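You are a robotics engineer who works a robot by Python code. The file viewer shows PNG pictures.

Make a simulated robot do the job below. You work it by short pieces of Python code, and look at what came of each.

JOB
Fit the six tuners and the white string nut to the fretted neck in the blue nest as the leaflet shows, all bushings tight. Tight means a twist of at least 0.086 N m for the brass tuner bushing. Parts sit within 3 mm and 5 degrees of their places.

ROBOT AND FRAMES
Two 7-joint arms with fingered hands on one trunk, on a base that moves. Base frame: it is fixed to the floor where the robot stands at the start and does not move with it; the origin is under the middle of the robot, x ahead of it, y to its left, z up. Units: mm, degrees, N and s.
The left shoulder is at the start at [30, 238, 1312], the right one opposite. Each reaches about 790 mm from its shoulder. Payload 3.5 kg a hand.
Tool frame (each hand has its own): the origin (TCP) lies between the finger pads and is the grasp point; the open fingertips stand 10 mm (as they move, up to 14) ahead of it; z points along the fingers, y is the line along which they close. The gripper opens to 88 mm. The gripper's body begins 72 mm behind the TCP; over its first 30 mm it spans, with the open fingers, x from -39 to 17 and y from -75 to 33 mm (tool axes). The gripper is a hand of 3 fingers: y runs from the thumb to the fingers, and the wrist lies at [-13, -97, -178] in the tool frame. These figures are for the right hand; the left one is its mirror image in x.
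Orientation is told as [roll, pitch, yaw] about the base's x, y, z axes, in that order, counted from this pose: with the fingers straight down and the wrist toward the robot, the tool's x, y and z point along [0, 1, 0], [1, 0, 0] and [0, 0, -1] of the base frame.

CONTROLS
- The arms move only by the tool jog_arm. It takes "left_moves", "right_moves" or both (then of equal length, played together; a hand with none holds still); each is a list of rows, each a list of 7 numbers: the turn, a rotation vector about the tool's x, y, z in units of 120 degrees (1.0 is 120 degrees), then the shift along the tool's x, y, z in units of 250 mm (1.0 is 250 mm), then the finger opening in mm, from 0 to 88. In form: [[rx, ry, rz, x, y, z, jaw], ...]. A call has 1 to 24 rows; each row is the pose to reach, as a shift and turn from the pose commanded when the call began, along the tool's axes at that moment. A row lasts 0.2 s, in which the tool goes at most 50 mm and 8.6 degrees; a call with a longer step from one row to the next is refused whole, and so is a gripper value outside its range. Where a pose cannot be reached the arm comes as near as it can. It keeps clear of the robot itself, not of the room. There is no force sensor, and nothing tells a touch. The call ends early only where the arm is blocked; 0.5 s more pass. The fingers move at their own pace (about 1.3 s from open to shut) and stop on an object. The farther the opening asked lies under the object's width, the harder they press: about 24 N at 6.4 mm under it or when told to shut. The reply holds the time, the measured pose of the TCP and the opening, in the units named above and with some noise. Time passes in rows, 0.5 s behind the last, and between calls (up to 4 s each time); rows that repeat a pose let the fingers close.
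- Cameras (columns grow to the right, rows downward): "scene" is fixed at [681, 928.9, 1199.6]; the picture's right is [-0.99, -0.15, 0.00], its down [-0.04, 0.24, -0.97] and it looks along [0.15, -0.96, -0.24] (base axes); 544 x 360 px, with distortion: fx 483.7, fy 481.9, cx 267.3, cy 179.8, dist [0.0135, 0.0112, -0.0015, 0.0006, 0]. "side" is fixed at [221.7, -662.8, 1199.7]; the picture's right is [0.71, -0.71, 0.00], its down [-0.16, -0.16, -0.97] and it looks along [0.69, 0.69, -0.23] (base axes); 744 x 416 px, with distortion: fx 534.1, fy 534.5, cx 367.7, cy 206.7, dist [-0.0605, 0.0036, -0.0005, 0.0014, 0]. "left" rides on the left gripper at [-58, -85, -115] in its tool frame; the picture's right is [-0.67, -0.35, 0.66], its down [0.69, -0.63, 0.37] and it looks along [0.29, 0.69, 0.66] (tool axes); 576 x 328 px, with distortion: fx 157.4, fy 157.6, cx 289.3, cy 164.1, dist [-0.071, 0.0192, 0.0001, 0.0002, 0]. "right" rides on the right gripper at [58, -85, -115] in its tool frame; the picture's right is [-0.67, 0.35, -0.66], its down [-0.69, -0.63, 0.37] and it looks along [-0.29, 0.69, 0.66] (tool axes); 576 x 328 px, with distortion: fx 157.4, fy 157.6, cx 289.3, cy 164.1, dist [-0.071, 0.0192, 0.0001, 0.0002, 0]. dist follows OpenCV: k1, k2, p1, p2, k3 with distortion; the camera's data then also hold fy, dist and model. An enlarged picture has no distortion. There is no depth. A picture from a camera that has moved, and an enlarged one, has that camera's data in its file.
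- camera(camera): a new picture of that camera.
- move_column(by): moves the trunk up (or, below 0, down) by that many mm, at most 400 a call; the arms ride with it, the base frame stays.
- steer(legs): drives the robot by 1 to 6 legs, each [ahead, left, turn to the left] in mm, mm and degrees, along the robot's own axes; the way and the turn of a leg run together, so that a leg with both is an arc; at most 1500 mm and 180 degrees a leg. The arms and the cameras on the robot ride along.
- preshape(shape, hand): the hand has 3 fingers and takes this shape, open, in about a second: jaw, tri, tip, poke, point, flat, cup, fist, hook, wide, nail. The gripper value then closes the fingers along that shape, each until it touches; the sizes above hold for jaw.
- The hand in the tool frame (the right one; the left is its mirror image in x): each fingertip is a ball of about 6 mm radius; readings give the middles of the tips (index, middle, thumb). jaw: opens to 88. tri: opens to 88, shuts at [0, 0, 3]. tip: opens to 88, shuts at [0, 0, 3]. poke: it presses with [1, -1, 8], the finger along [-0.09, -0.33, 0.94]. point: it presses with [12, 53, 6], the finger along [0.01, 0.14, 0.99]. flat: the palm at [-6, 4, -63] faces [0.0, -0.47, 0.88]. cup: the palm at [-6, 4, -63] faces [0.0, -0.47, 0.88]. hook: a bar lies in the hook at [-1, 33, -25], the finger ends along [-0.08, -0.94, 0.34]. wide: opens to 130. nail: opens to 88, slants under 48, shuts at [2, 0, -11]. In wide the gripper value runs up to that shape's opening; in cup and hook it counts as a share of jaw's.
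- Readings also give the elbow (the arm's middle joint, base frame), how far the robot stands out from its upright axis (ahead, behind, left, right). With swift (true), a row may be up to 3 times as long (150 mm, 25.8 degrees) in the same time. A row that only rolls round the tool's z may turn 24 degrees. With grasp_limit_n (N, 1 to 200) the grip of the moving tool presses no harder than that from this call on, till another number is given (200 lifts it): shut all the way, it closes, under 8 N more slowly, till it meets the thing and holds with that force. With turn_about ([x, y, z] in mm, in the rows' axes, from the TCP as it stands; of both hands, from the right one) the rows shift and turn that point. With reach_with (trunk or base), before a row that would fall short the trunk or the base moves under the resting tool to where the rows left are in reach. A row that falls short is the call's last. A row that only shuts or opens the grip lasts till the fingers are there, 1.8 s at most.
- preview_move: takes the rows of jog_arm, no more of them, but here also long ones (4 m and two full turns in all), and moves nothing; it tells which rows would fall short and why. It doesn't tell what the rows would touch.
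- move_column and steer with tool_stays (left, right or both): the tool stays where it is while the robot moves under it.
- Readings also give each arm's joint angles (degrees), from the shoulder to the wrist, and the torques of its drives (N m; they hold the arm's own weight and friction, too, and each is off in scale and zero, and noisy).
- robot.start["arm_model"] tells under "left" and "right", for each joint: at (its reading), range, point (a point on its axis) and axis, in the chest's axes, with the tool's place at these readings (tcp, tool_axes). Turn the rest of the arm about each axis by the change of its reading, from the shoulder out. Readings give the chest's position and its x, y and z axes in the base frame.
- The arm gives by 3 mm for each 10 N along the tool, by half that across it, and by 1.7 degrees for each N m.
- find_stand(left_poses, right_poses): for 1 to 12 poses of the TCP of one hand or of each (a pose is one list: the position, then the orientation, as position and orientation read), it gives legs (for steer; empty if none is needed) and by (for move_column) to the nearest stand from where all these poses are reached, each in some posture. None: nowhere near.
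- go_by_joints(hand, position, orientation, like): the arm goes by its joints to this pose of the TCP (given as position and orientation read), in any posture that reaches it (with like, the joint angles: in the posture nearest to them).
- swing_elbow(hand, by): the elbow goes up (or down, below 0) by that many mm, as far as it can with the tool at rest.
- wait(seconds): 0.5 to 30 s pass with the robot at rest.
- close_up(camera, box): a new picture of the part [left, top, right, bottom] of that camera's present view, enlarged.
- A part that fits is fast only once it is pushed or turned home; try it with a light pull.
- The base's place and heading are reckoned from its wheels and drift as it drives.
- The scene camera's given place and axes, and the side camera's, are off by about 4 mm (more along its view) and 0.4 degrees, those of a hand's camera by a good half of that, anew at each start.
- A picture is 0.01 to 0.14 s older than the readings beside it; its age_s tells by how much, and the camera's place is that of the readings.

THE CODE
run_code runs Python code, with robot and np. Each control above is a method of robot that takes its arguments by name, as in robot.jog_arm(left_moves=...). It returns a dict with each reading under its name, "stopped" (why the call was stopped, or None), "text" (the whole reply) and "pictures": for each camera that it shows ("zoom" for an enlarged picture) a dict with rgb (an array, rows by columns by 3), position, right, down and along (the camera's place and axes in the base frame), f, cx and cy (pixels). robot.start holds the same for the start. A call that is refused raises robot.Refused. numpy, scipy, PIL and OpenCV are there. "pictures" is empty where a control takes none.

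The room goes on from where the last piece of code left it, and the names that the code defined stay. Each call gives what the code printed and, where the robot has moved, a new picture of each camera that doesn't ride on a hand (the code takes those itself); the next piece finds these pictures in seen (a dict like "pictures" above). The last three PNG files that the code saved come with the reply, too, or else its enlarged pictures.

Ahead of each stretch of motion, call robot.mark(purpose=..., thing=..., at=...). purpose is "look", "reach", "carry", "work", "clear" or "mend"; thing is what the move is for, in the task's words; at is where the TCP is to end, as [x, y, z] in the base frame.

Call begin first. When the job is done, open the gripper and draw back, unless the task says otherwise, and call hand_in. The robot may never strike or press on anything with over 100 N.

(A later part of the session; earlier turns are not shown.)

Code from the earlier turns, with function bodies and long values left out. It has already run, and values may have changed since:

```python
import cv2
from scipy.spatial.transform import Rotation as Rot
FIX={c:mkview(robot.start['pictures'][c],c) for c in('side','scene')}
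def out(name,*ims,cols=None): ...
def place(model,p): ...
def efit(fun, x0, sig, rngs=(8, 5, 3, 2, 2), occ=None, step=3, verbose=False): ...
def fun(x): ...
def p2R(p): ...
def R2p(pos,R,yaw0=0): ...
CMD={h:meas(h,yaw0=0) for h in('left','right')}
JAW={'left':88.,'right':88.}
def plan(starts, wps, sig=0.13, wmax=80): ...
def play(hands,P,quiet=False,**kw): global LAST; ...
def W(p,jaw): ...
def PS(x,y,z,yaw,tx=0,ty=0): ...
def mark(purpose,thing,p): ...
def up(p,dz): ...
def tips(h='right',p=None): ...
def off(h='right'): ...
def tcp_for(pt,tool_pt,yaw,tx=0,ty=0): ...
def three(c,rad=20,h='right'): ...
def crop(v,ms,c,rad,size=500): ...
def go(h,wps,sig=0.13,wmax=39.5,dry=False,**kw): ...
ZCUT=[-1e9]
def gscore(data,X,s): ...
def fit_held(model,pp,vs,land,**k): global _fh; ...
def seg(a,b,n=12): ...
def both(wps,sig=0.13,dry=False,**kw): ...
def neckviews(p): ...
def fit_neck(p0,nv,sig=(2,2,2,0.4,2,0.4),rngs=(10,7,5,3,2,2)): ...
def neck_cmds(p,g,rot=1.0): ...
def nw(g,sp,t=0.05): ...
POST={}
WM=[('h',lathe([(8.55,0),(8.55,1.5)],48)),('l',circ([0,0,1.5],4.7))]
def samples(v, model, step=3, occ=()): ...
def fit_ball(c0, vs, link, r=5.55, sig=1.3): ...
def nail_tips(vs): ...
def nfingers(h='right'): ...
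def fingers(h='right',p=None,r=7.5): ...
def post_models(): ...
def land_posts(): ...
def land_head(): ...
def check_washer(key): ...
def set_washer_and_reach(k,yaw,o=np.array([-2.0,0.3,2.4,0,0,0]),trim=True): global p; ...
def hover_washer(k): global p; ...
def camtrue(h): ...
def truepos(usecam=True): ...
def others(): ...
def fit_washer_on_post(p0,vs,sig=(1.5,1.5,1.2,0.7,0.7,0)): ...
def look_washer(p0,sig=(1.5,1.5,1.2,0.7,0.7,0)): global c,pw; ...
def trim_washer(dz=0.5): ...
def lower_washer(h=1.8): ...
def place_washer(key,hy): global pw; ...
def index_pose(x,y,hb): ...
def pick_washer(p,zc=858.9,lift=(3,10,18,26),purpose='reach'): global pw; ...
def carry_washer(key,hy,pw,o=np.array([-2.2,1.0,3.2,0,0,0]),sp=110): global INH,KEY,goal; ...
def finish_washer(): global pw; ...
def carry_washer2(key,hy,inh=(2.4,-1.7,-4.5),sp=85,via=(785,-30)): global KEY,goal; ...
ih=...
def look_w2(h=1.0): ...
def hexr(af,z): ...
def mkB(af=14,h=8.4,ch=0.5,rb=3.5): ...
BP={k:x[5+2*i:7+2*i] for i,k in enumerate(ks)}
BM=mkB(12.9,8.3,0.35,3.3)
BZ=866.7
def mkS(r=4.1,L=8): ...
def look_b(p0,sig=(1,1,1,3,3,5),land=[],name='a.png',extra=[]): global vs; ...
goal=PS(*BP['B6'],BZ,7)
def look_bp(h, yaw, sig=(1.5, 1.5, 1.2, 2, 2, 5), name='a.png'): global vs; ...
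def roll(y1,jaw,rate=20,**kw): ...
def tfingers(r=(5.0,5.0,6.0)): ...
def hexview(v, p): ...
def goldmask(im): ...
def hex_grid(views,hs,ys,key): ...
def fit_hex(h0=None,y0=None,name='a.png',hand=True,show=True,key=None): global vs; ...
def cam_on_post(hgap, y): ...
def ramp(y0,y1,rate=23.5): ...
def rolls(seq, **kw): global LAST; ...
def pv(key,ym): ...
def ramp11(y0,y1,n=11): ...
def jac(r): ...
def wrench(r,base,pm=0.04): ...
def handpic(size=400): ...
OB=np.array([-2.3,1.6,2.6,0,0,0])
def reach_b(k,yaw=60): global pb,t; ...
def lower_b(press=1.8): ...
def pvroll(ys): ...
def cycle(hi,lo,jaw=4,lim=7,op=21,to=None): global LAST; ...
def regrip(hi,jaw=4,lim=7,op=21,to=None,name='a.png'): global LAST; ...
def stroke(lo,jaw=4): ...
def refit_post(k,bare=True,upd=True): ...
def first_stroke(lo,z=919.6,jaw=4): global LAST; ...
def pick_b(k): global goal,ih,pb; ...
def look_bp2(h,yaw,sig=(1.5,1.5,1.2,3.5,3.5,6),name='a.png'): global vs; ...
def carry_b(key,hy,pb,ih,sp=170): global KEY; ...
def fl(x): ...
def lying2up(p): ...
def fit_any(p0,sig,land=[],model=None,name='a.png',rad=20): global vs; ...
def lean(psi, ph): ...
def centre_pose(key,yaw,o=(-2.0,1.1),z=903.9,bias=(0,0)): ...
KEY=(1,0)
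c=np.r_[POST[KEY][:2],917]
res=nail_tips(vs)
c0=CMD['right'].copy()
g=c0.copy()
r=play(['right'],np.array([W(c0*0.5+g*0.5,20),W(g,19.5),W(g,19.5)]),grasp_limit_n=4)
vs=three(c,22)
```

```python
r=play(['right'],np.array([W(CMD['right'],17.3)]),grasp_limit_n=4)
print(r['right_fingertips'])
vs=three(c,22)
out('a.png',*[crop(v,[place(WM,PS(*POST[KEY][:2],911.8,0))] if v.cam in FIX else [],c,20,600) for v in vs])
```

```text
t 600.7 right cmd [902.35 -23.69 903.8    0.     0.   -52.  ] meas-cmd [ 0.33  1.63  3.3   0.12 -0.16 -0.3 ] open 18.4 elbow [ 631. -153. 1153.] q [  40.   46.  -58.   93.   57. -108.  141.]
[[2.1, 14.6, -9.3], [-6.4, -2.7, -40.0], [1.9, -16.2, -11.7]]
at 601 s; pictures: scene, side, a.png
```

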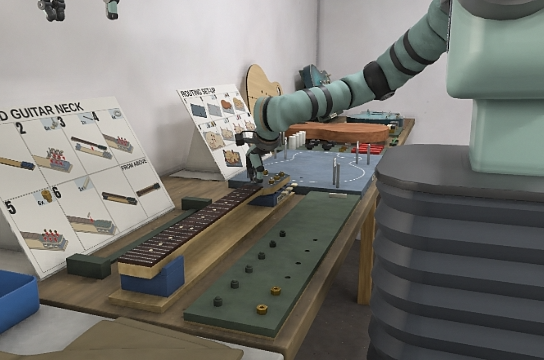

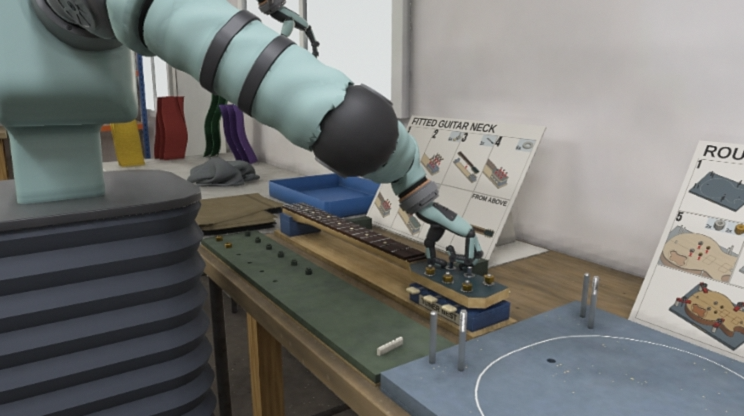

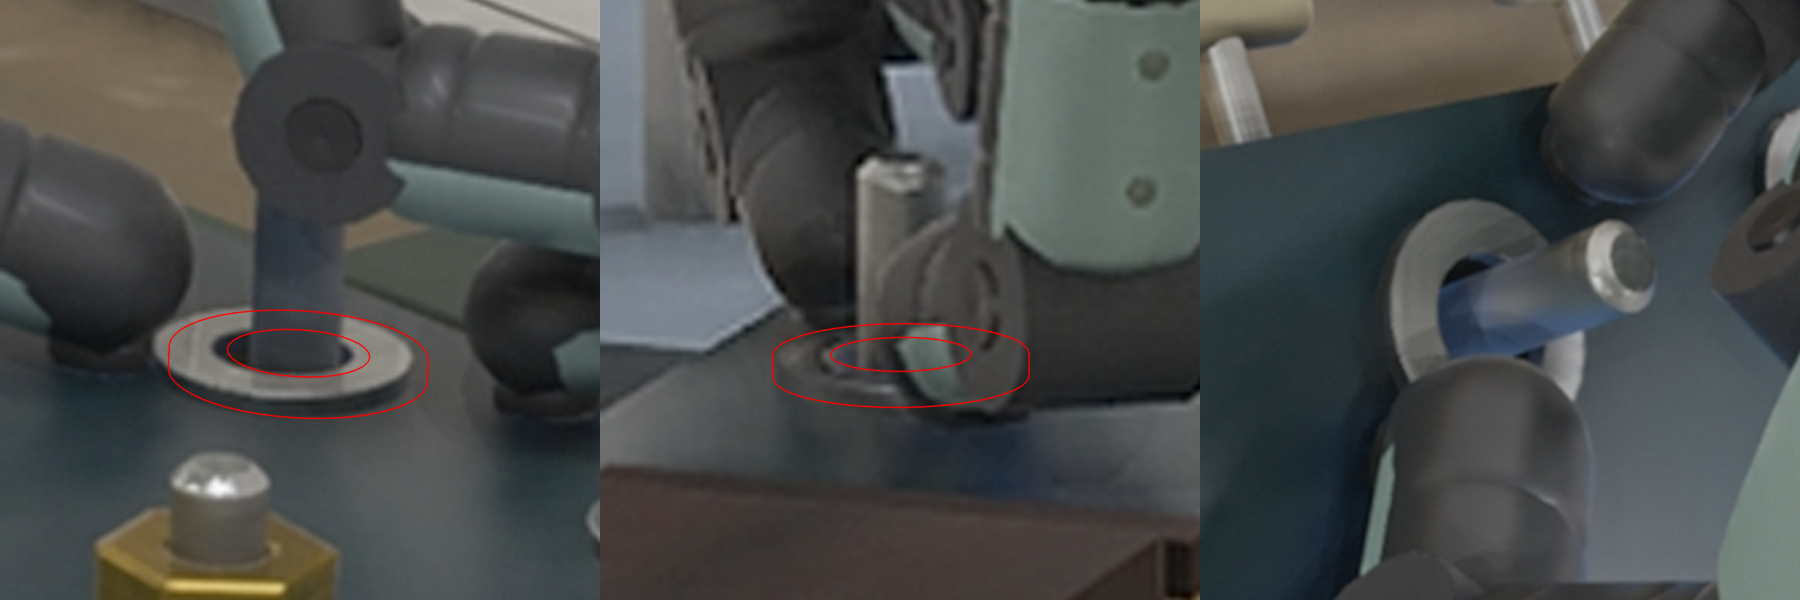

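```python
vs=three(c,22)
out('a.png',*[crop(v,[place(WM,PS(*POST[KEY][:2],911.8,0))] if v.cam in FIX else [],c,20,600) for v in vs])
```

```text
at 601 s; pictures: a.png
```

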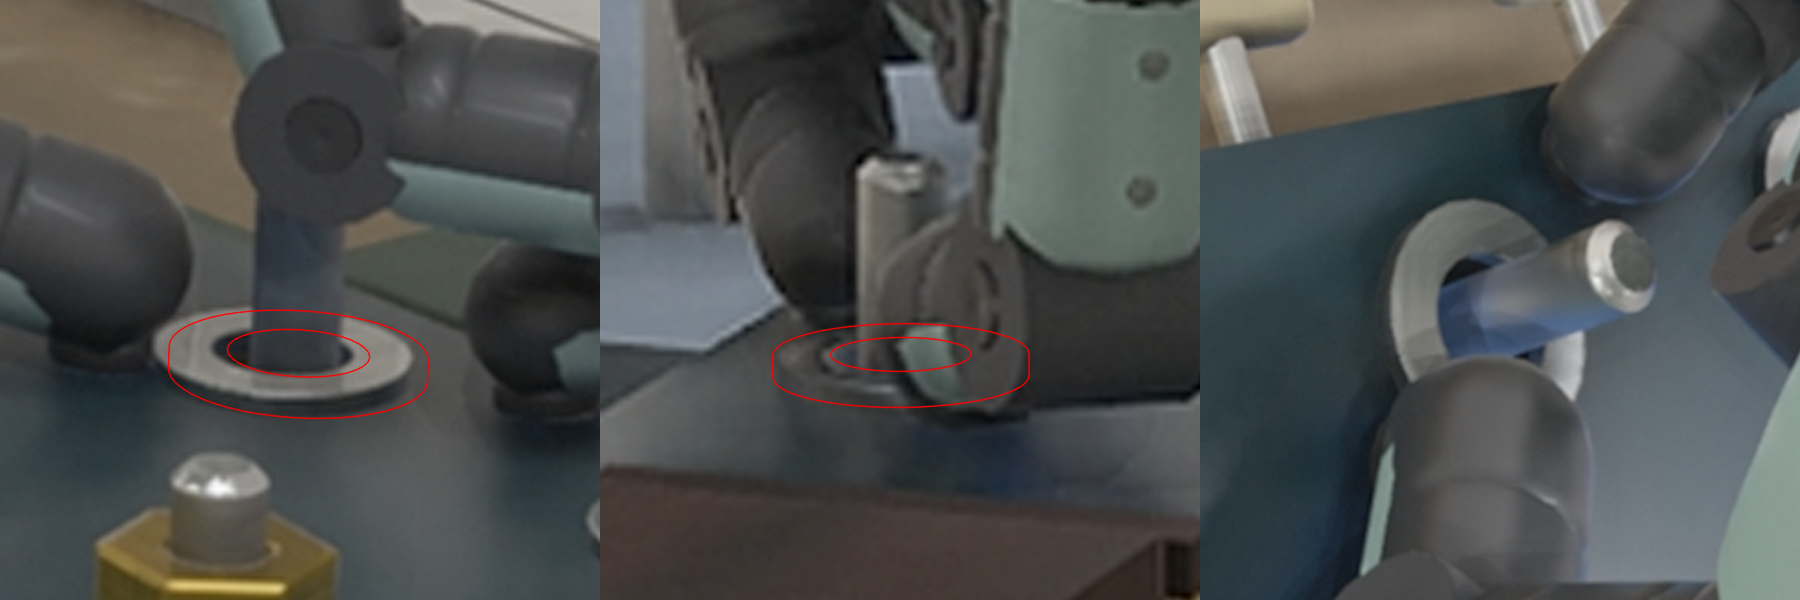

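```python
r=play(['right'],np.array([W(CMD['right'],15.8)]),grasp_limit_n=4)
print(r['right_fingertips'])
vs=three(c,22)
out('a.png',*[crop(v,[place(WM,PS(*POST[KEY][:2],911.8,0))] if v.cam in FIX else [],c,20,600) for v in vs])
```

```text
t 601.5 right cmd [902.35 -23.69 903.8    0.     0.   -52.  ] meas-cmd [ 0.33  1.63  3.3   0.06 -0.08 -0.3 ] open 15.9 elbow [ 631. -153. 1153.] q [  40.   46.  -58.   93.   57. -108.  141.]
[[1.7, 13.0, -10.1], [-6.3, -3.0, -38.6], [1.1, -14.6, -11.2]]
at 602 s; pictures: scene, side, a.png
```

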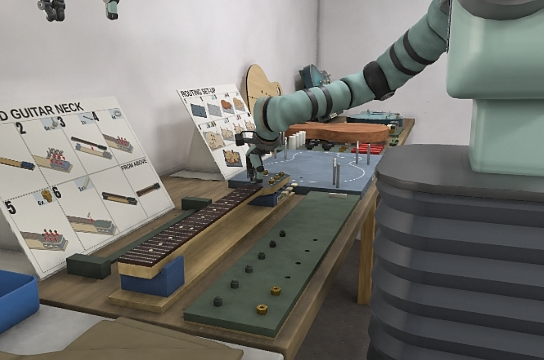

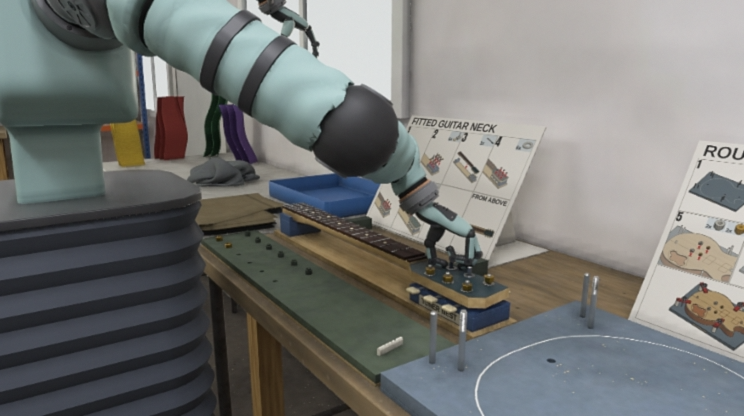

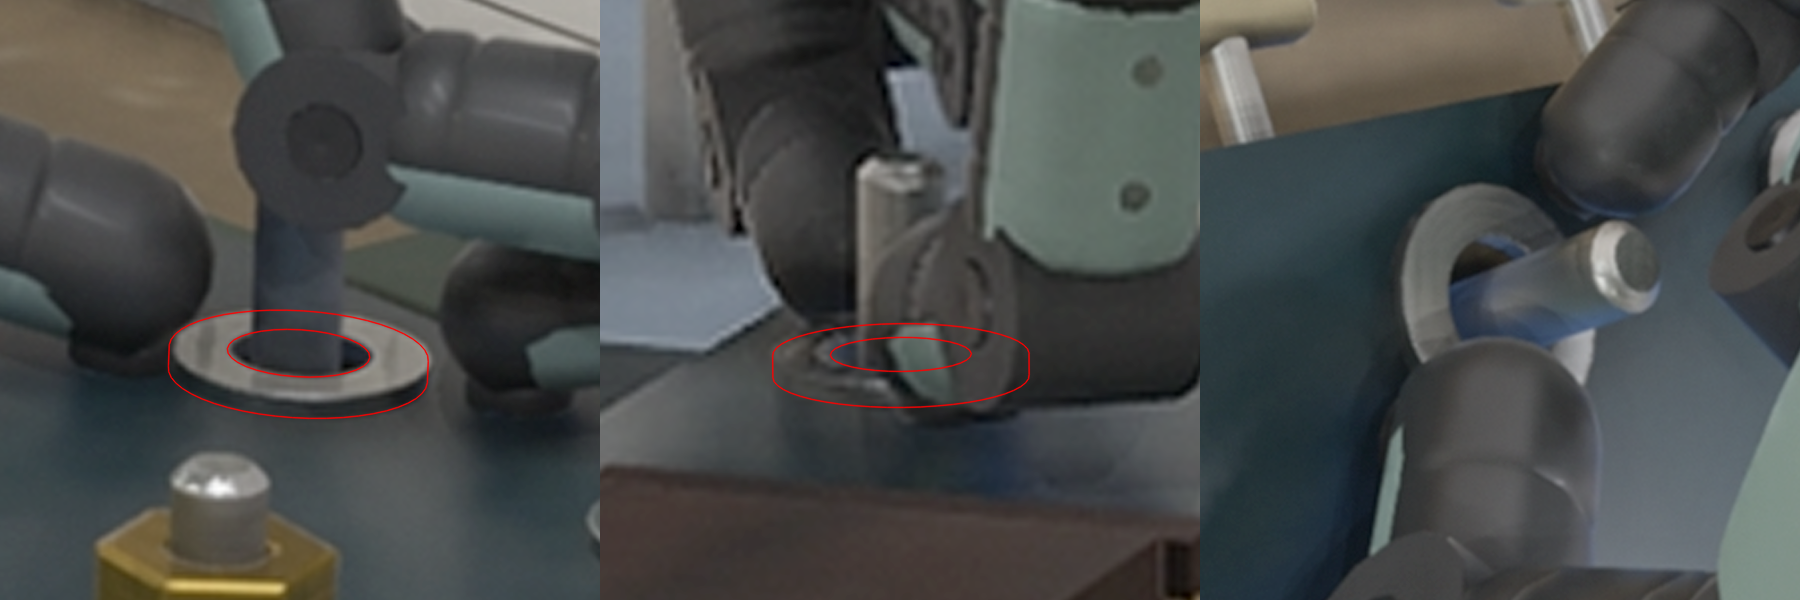

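```python
k='B2'; yaw=60
c0=CMD['right'].copy()
g=tcp_for(np.r_[BP[k],0],[-0.2,0.6,0],yaw); g[2]=875.7
a=up(c0,26); a[5]+=3; b=up(g-OB,34); b[5]-=3; m=a*0.6+b*0.4; m[2]=a[2]+6
wp=[(up(c0,3),21,15),(up(c0,15),22,55),(a,24,80),(m,40,180),(b,45,180),(up(g-OB,28),45,50)]
tx=go('right',wp,sig=0.13,dry=True); print(tx[:200])
if tx.startswith('every'):
    mark('reach','brass tuner bushing',g)
    go('right',wp,sig=0.13)
    LAST=robot.preshape(shape='tri',hand='right'); JAW['right']=88
    go('right',[(up(g-OB,11),24,25)],sig=0.1)
    c=np.r_[BP[k],873]; vs=three(c,28); ZCUT[0]=-1e9
    pb=fit_held(BM,PS(*BP[k],BZ,0),vs,[],sig=(0.4,0.4,0.05,0,0,4)); t=truepos(); print('moved',pb[:2]-BP[k],'true-cmd',t-CMD['right'][:3],LAST['right_fingertips'],LAST['right_opening'])
    ims=[crop(v,[m,tips()],c,26,380) for v,m in fit_held.f]
    ims+=check_washer((1,0))[:1]+check_washer((1,1))[:1]
    out('a.png',*[cv2.resize(i,(380,380)) for i in ims],cols=5)
    print(refit_post((1,0)) and None, refit_post((1,1)) and None)
    KEY=(1,2); fit_hex(hand=False,name='b.png')
```

```text
every row is in reach
right fingertips at the last pose, as now bent (base frame): [[774.0, 301.0, 914.0], [770.0, 282.0, 943.0], [756.0, 280.0, 915.0]]
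t 606.4 right cmd [696.27 426.92 901.1    0.     0.    60.  ] meas-cmd [ 1.    0.89  1.6   0.09 -0.05  0.  ] open 43.2 elbow [ 694.   61. 1143.] q [ 59.   8. -90.  95.  43. -66.  73.]
t 608.9 right cmd [696.27 426.92 884.1    0.     0.    60.  ] meas-cmd [-0.97 -0.51  3.2   0.09 -0.05  0.  ] open 31.6 elbow [ 691.   61. 1141.] q [ 58.   7. -92.  93.  41. -63.  73.]
fit [694.24 429.09 866.69   0.    -0.    -0.03] sd [0.11 0.14 0.05 0.   0.   0.87] cam [ 2.36 -1.55  1.33] inl 0.81 [206.4 206.1 206.  205.9 205.2]
true-cmd by reading [-2.41  0.22  2.14] by camera [-1.73  2.52  2.07]
moved [-0.2   0.14] true-cmd [-2.02  1.7   2.56] [[7.0, 21.1, 3.2], [-5.9, 22.0, 2.9], [0.4, -22.8, 3.1]] 31.6
washer on (1, 0) [ 0.33 -0.21  0.03] inl 0.97
washer on (1, 1) [-0.    0.42  0.06] inl 0.98
post (1, 0) [-0.08  0.54  0.09] sd [0.15 0.18] inl 0.79
post (1, 1) [ 0.24 -0.04  0.06] sd [0.15 0.17] inl 0.88
None None
grid h 2.75 y 30 | gap 2.92 yaw mod 60 20.0 inl 0.84 xy [ 0.2  -0.09] cam [0. 0. 0.] [(21, 0.83), (21, 0.81)]
at 609 s; pictures: scene, side, a.png, b.png
```

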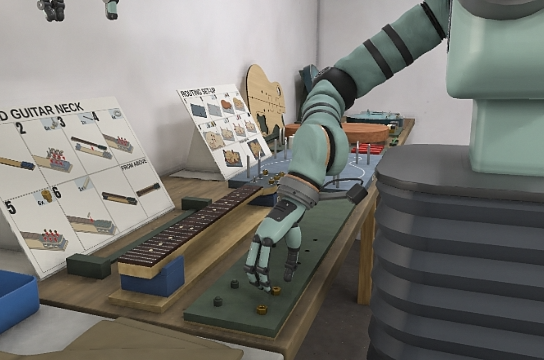

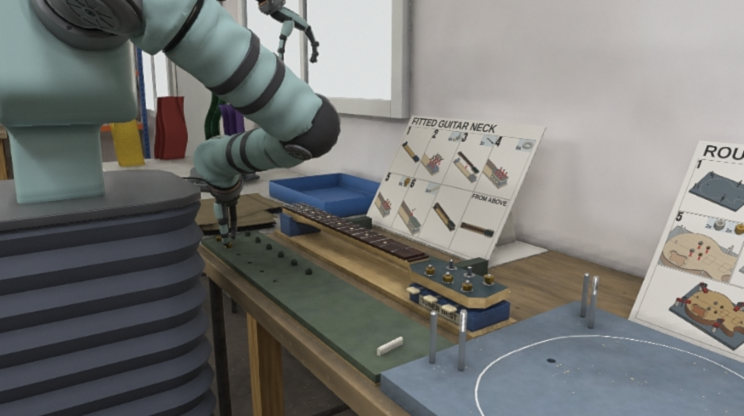

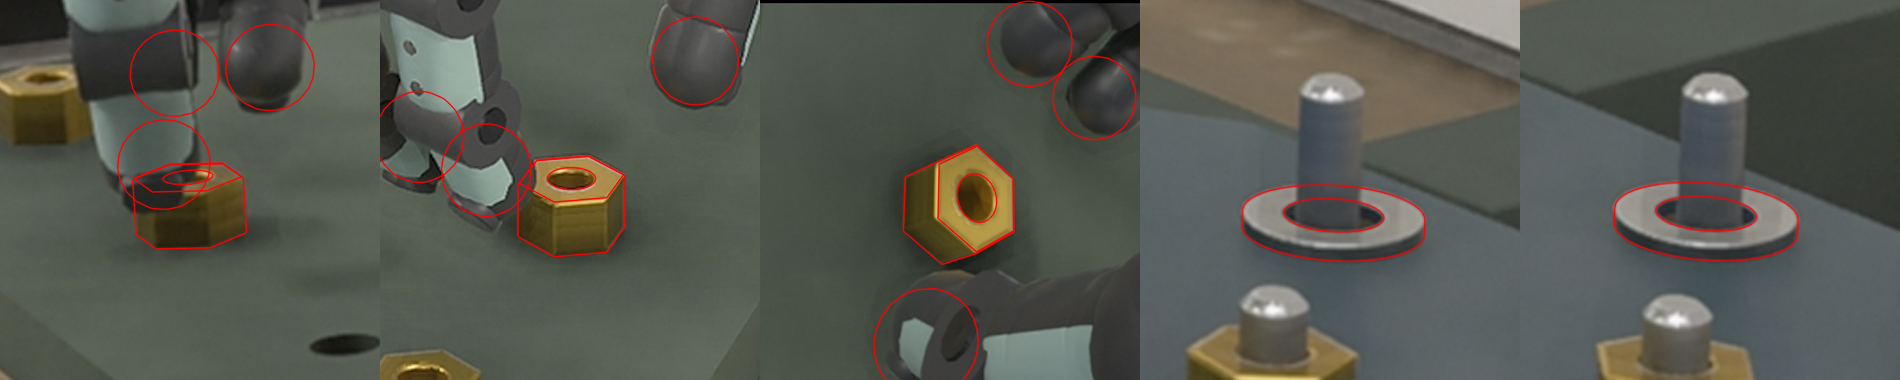

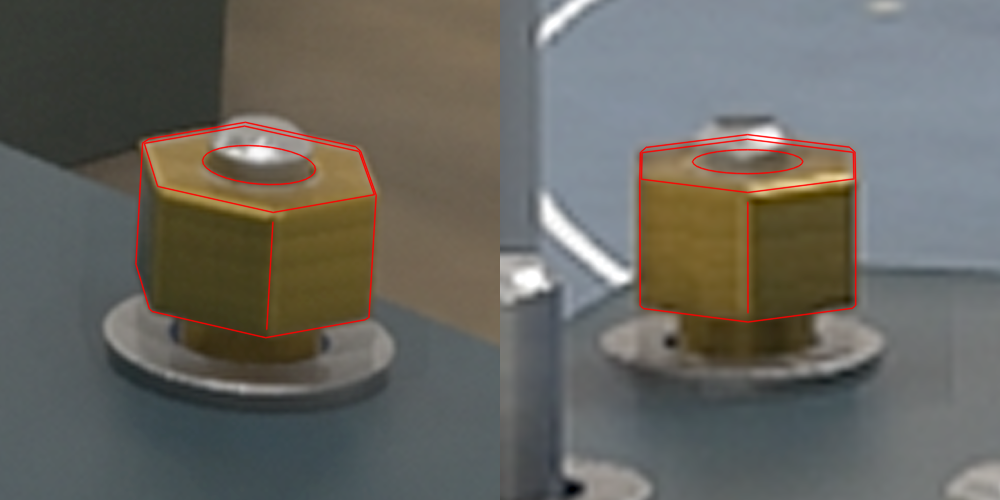

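```python
def pick_b(k,lim=6.5):
    global pb,goal,ih
    yaw=CMD['right'][5]; o=np.r_[t-CMD['right'][:3],0,0,0]
    g=tcp_for(np.r_[pb[:2],0],[-0.1,0.4,0],yaw); c1=g-o; c1[2]=872.5-0.5*(o[2]-2.4); print('shift',c1-CMD['right'])
    P=plan([W(CMD['right'],24)],[([W(up(c1,6),24)],25),([W(c1,24)],20)],0.1,39); P[:,6]=19
    r=play(['right'],np.vstack([P,W(c1,19),W(c1,0),W(c1,0)]),grasp_limit_n=lim,quiet=True); print(r['right_opening'],r['right_fingertips'],off())
    g[2]=875.7; mark('carry','brass tuner bushing',up(g,28))
    r=go('right',[(up(c1,9),0,20),(up(c1,26),0,45)],sig=0.1,quiet=True); print(r['right_opening'],r['right_fingertips'],off())
    goal=PS(*BP[k],BZ,-5)
    pb,tip=look_b(up(goal,25.5),sig=(1.0,1.0,1.2,4,4,8)); ih=p2R(CMD['right']).T@(pb[:3]-truepos()); print('in hand',ih,'tilt',pb[3:5])
    return efit.inl>0.55 and 8.2<ih[2]<11.3 and np.abs(pb[3:5]).max()<6 and 3<r['right_opening']<11
print(pick_b('B2'))
```

```text
shift [ -0.3    0.17 -11.68   0.     0.     0.  ]
5.3 [[7.1, 8.0, 3.4], [-7.2, 10.9, 3.9], [0.9, -11.2, 2.9]] [-0.92  1.11  4.88  0.    0.    0.  ]
7.1 [[6.9, 8.2, 3.4], [-7.6, 10.3, 3.3], [-0.2, -9.7, 1.7]] [ 0.73  1.02  1.98  0.09 -0.05  0.  ]
fit [694.89 429.58 891.75  -2.41   4.2   -4.83] sd [0.16 0.32 0.17 1.63 0.79 3.26] cam [ 1.73 -1.25  0.5 ] inl 0.98 [41.2 41.2 41.1 41.  40.9]
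tip-goal [-0.06  0.34 18.08] 7.1 [[6.9, 8.2, 3.4], [-7.6, 10.3, 3.3], [-0.2, -9.7, 1.7]]
true-cmd by reading [-0.72  1.76  0.92] by camera [-1.13  2.33  1.59]
in hand [0.11 0.49 8.7 ] tilt [-2.41  4.2 ]
True
at 613 s; pictures: scene, side, a.png
```

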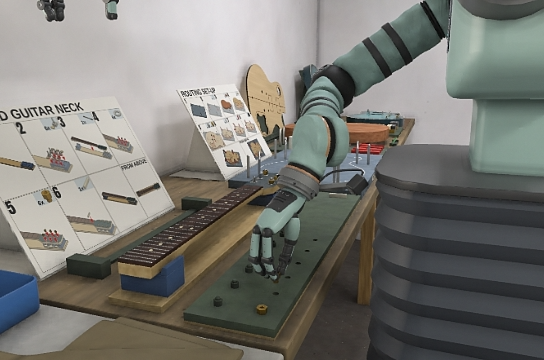

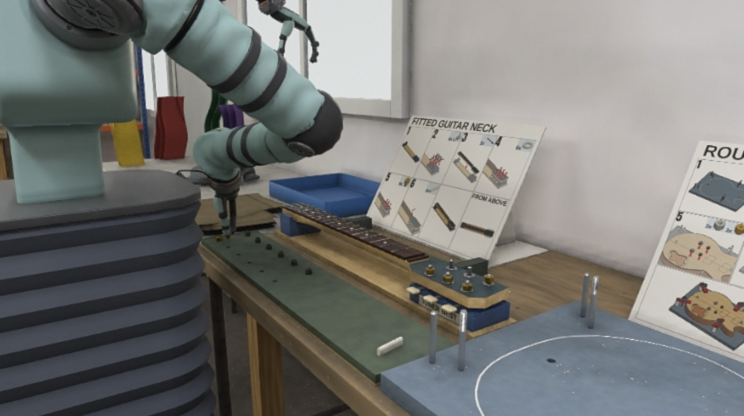

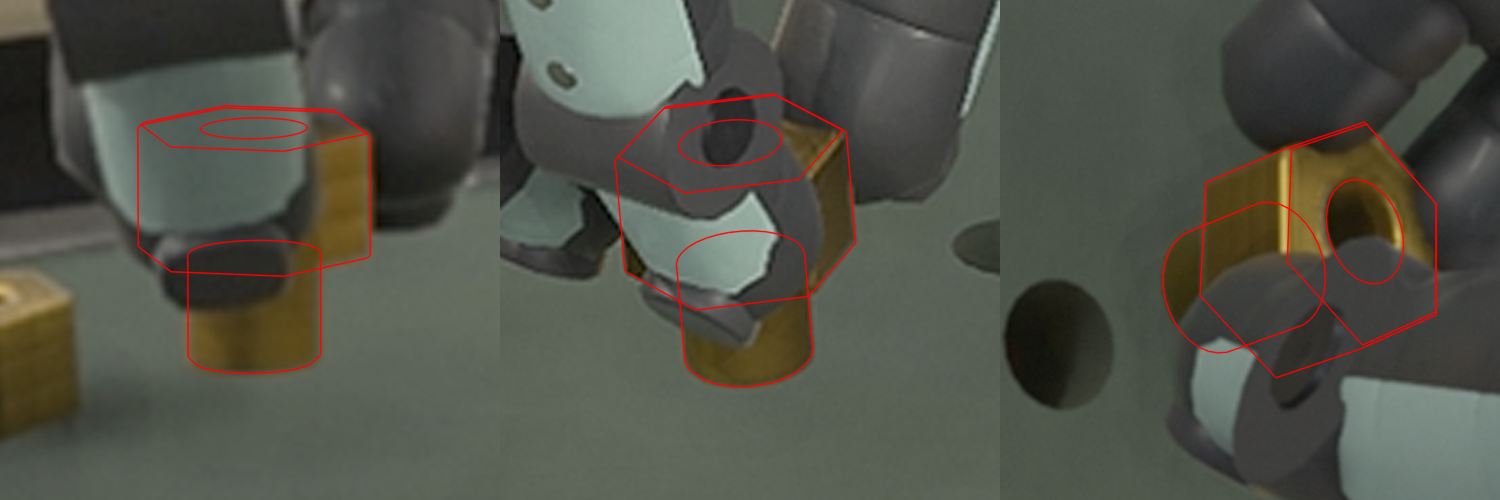

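```python
KEY=(1,1); pb0=pb.copy(); cpick=CMD['right'].copy()
hy=104
hg=tcp_for([*POST[KEY][:2],937.0],ih,hy); mark('carry','brass tuner bushing',up(hg,-20))
m=PS(770,70,940,94)
wp=[(PS(712,300,912,72),0,92),(m,0,92)]
P=plan([W(CMD['right'],0)],[([W(a,j)],s) for a,j,s in wp],0.22,39); print(len(P))
print(go('right',wp+[(up(hg-OB,7),0,80),(up(hg-OB,-22)+[0,0,0,0,0,36],0,40)],sig=0.2,dry=True)[:200])
```

```text
24
every row is in reach
right fingertips at the last pose, as now bent (base frame): [[866.0, -228.0, 921.0], [876.0, -217.0, 920.0], [882.0, -236.0, 922.0]]
at 613 s; pictures: scene, side
```

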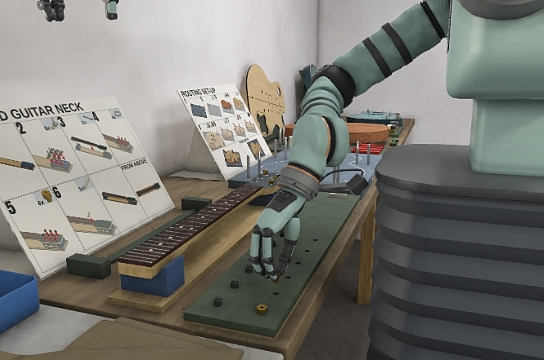

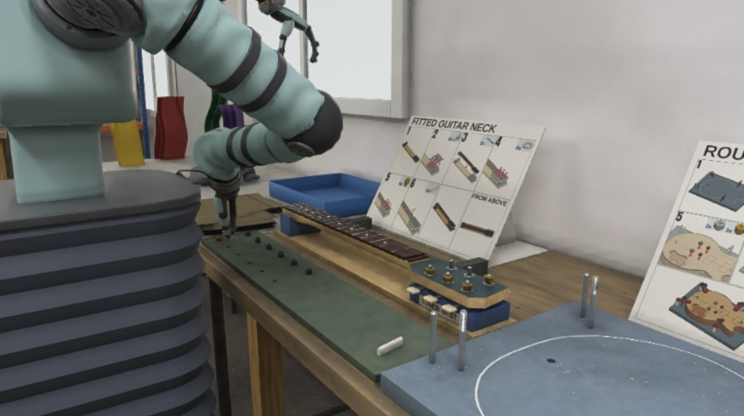

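```python
m=PS(752,70,938,94); wp=[(PS(710,300,912,72),0,92),(m,0,92)]
r=go('right',wp,sig=0.22); print(r['right_fingertips'])
p0=PS(*(truepos(False)+p2R(CMD['right'])@ih),pb0[5]+34); goal=p0
q,tip=look_b(p0,sig=(1.5,1.5,1.5,4,4,8)); ih2=p2R(CMD['right']).T@(q[:3]-truepos()); print('in hand',ih2,'tilt',q[3:5])
```

```text
t 618.2 right cmd [752.  70. 938.   0.   0.  94.] meas-cmd [-1.06  1.    1.7   0.2   0.01 -0.3 ] open 6.5 elbow [ 710. -117. 1384.] q [  98.   52. -147.  110.   32.   21.   21.]
[[6.9, 8.2, 3.4], [-6.7, 9.4, 2.9], [-1.5, -9.3, 1.9]]
fit [749.68  72.97 930.83  -2.39   1.37  29.58] sd [0.21 0.33 0.18 1.47 1.19 3.79] cam [ 1.55 -0.28  0.45] inl 0.91 [41.2 40.9 40.8 40.8 39.1]
tip-goal [-0.55  0.53 -7.9 ] 6.5 [[6.9, 8.2, 3.4], [-6.7, 9.4, 2.9], [-1.5, -9.3, 1.9]]
true-cmd by reading [-1.29  1.92  1.8 ] by camera [-2.26  1.56  2.48]
in hand [0.22 1.35 9.69] tilt [-2.39  1.37]
at 618 s; pictures: scene, side, a.png
```

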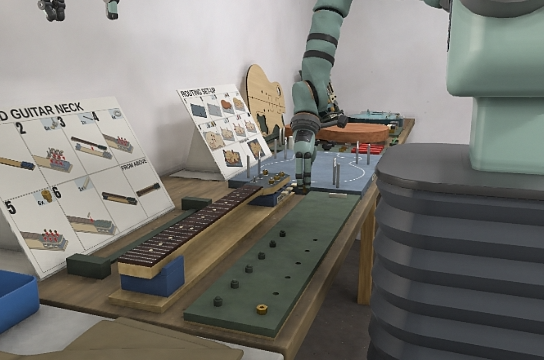

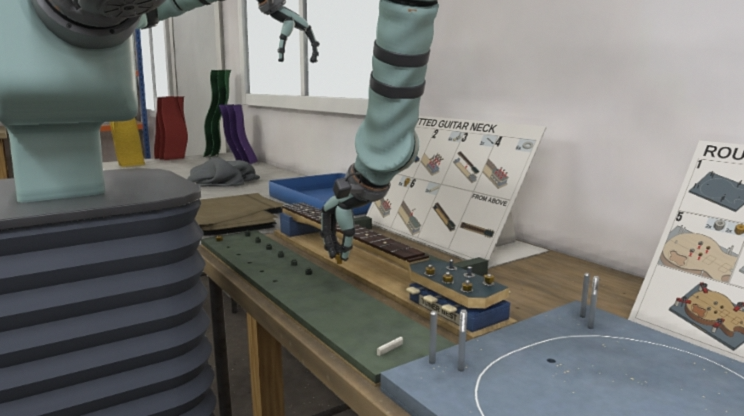

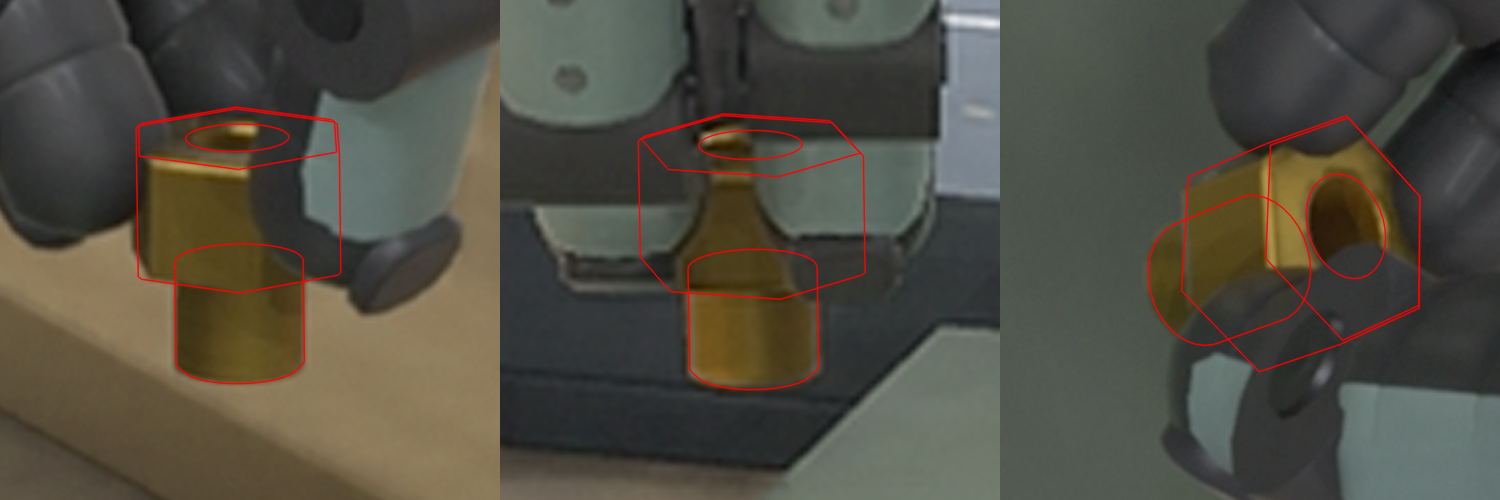

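```python
ih=0.3*ih+0.7*ih2; ih[2]=ih2[2]
pb,tip=carry_b((1,1),106,q,ih,sp=85)
```

```text
622.0 6.7 [[6.4, 8.7, 4.0], [-6.7, 9.4, 2.9], [-0.2, -9.5, 2.6]] [-1.   -0.47  2.35 -0.05 -0.01 -0.12] [  78.   51. -125.   50.  -29.   80.   28.]
fit [902.5  -57.05 937.53  -0.21  -1.49  38.79] inl 0.59 tilts [array([ 0.5, -1.4, 45. ]), array([-1. , -2.3, 26.4])]
tip-post [0.75 1.24] gap over washer 24.23 6.7 [[6.4, 8.7, 4.0], [-6.7, 9.4, 2.9], [-0.2, -9.5, 2.6]] [-1.   -0.47  2.35 -0.05 -0.01 -0.12]
at 622 s; pictures: scene, side, a.png
```

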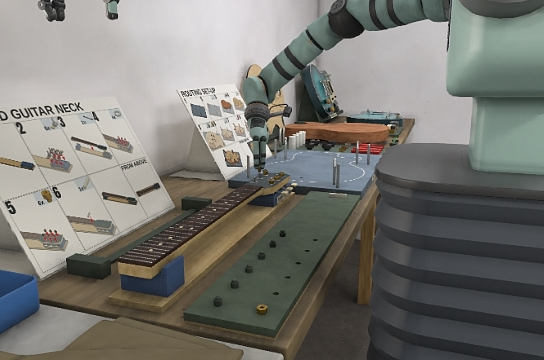

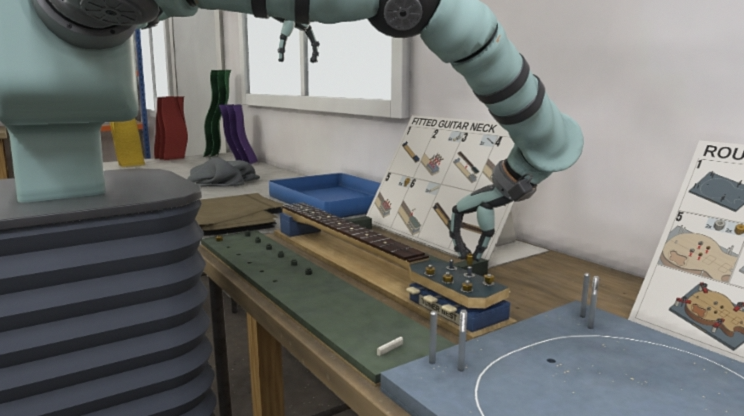

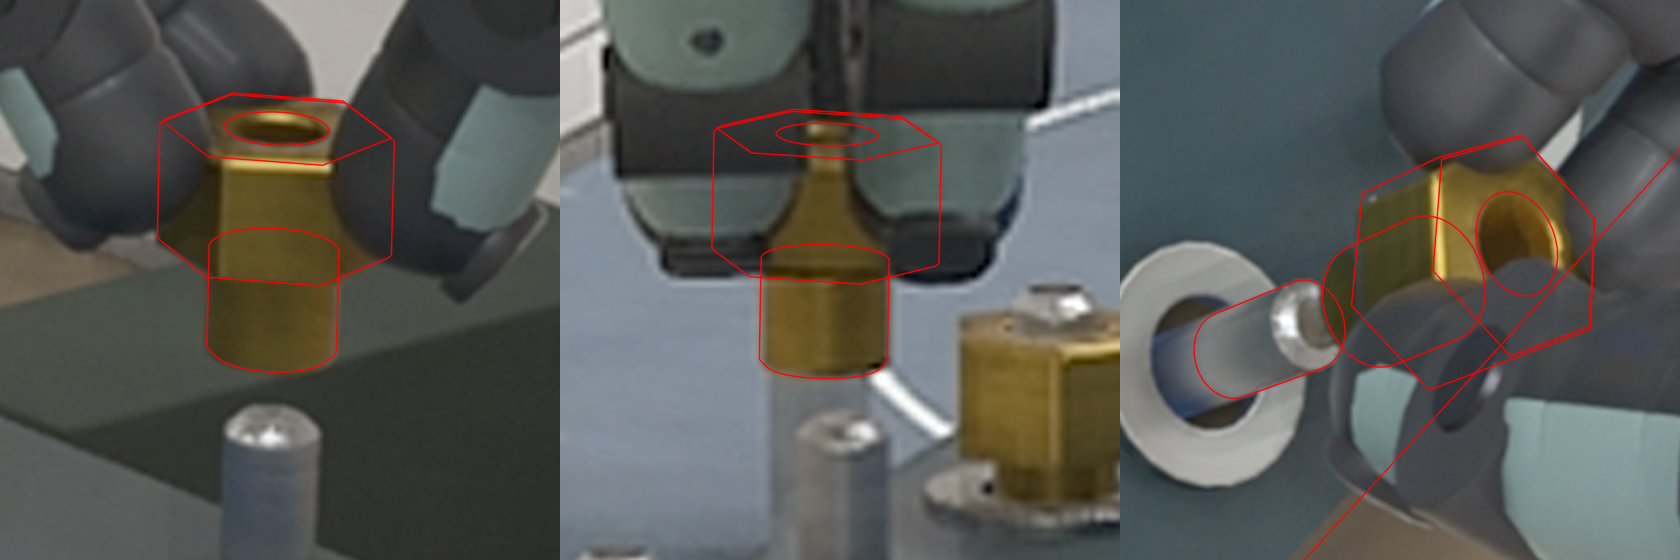

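```python
def lower_mid(pb,tip,tw=18,gap=9.0):
    c0=CMD['right'].copy(); d=-0.75*(tip[:2]-POST[KEY][:2]); dz=913.3+gap-pb[2]
    # keep the bushing's axis in place while the hand turns about it
    def at(z,a):
        Rz=Rot.from_euler('z',a,degrees=True).as_matrix(); piv=c0[:3]+p2R(c0)@ih
        return R2p(piv+Rz@(c0[:3]-piv)+np.r_[d,z],Rz@p2R(c0),c0[5]+a)
    r=go('right',[(at(-1,0),0,8,0.2),(at(-6,2),0,14),(at(dz,tw),0,18)],sig=0.08); print(r['right_fingertips'])
    return look_bp2(gap,pb[5]+tw,sig=(0.5,0.5,1.5,2,2,6))
pb,tip=lower_mid(pb,tip)
```

```text
t 624.1 right cmd [904.14 -61.14 928.72   2.34   0.01 124.  ] meas-cmd [-1.87 -0.22  2.08  0.21 -0.22 -0.13] open 4.6 elbow [ 720.  -90. 1251.] q [  74.   40. -127.   31.  -40.  101.    6.]
[[6.4, 8.7, 4.0], [-7.7, 8.9, 4.1], [0.3, -8.5, 3.2]]
fit [901.88 -58.22 920.93  -0.43   0.95  53.66] inl 0.57 tilts [array([-0.3,  0.7, 69.4]), array([-1.2,  0.7, 48.6])]
tip-post [-0.16  0.04] gap over washer 7.63 4.6 [[6.4, 8.7, 4.0], [-7.7, 8.9, 4.1], [0.3, -8.5, 3.2]] [-1.87 -0.22  2.08  0.21 -0.22 -0.13]
at 624 s; pictures: scene, side, a.png
```

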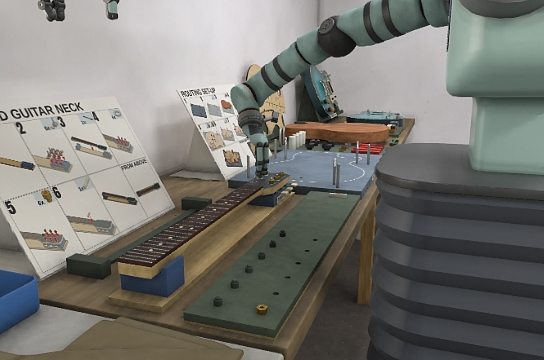

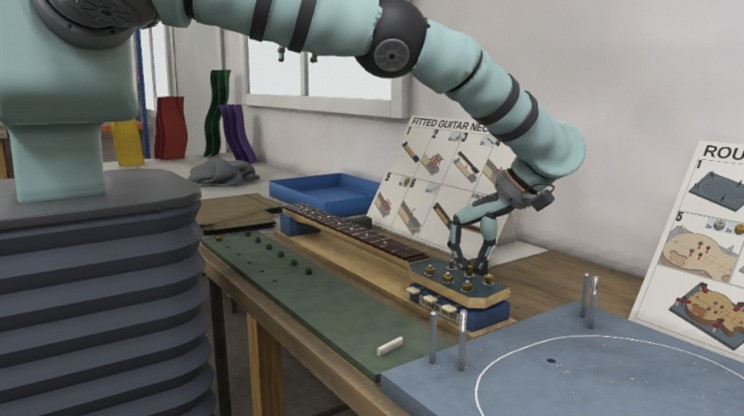

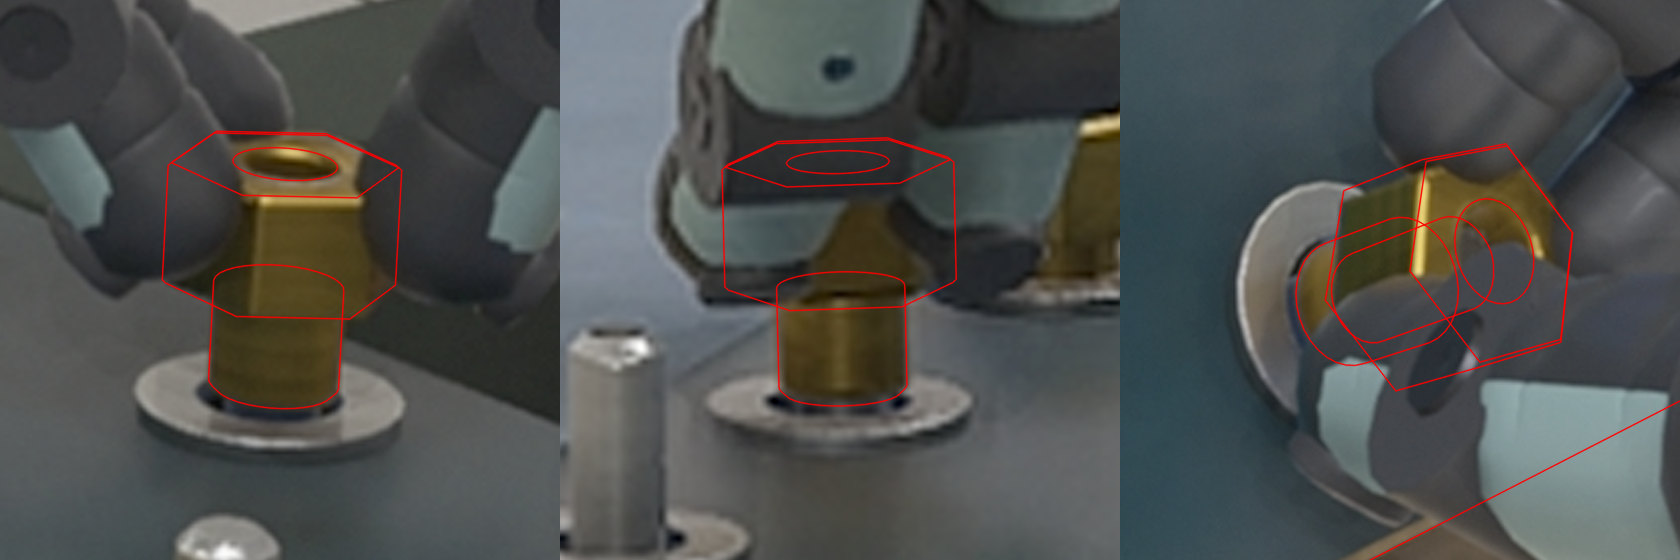

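```python
g=PS(POST[KEY][0]+2.1,POST[KEY][1]-1.8,922.4,138)
r=go('right',[(g,0,12)],sig=0.08); print(r['right_fingertips'])
print(fit_hex()); print(pvroll([-86]))
```

```text
t 625.3 right cmd [904.03 -60.11 922.4    0.     0.   138.  ] meas-cmd [-0.74 -1.25  3.4   0.29 -0.13 -0.1 ] open 5.0 elbow [ 724.  -64. 1231.] q [  72.   33. -125.   21.  -54.  112.   -8.]
[[6.4, 8.7, 4.0], [-8.2, 8.7, 3.2], [0.7, -10.2, 3.1]]
grid h 1.75 y 45 | gap 1.37 yaw mod 60 16.1 inl 0.30 xy [-0.01 -0.03] cam [0.29 0.61 0.61] [(3, 0.3), (39, 0.27)]
(np.float64(1.3678784171401048), np.float64(16.0678611556218))
every row is in reach
at 625 s; pictures: scene, side, a.png
```

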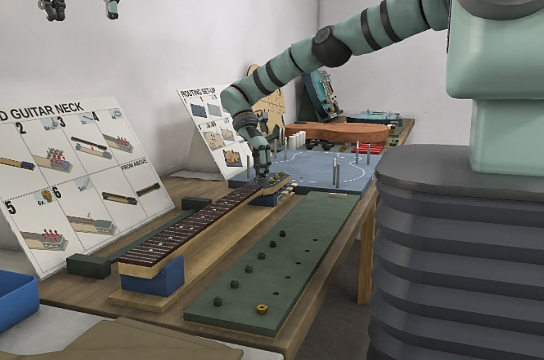

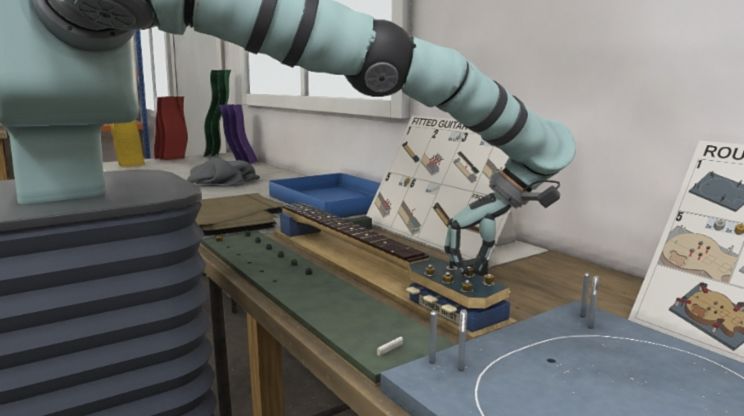

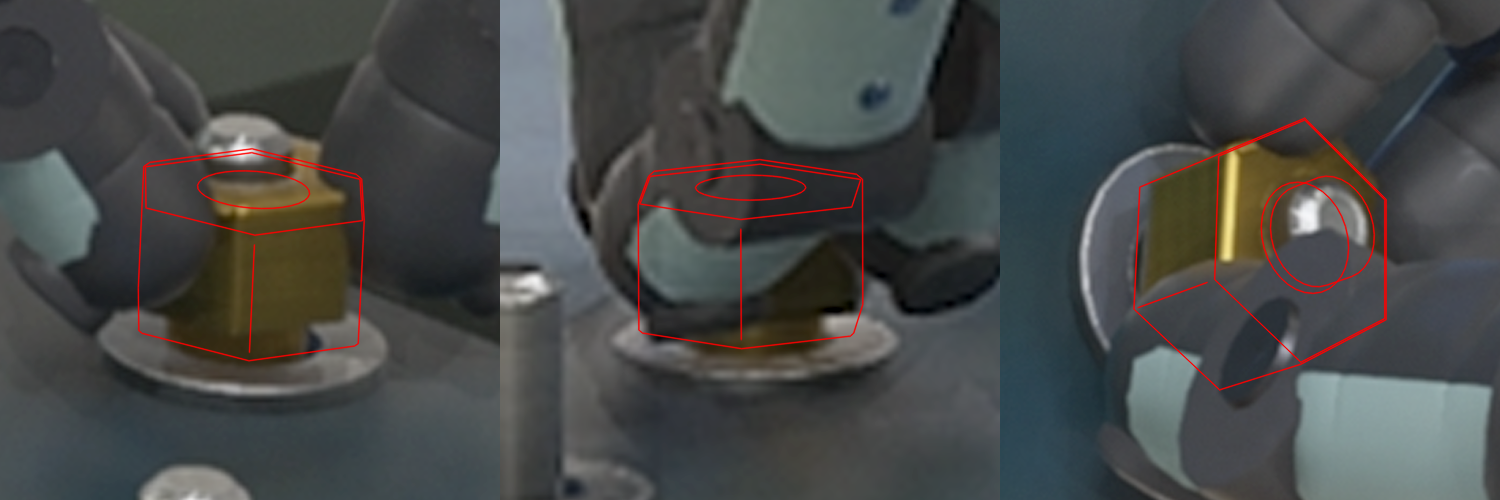

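```python
mark('work','brass tuner bushing',np.r_[POST[KEY][:2],922])
first_stroke(-86,z=920.2)
print(regrip(138,jaw=4,lim=7,to=np.r_[POST[KEY][:2]+[2.0,-1.0],919.6]))
```

```text
628.5 [-3.82  1.2   3.7   0.1   0.01 -0.4 ] 6.0 [[6.7, 7.3, 3.3], [-7.7, 7.1, 3.2], [0.7, -9.0, 2.1]] [  92.   38. -136.   82.  105.  -73.  173.]
633.2 [-2.   -0.28  1.6   0.15 -0.13 -0.3 ] 7.4 [[6.7, 7.3, 3.3], [-7.8, 7.6, 3.0], [0.7, -9.0, 2.1]]
grid h 2.50 y 0 | gap 2.52 yaw mod 60 58.8 inl 0.75 xy [-0.02  0.04] cam [ 0.2  0.5 -0. ] [(4, 0.64), (54, 0.62)]
(np.float64(2.5247022648359234), np.float64(58.79590758728337))
at 633 s; pictures: scene, side, a.png
```

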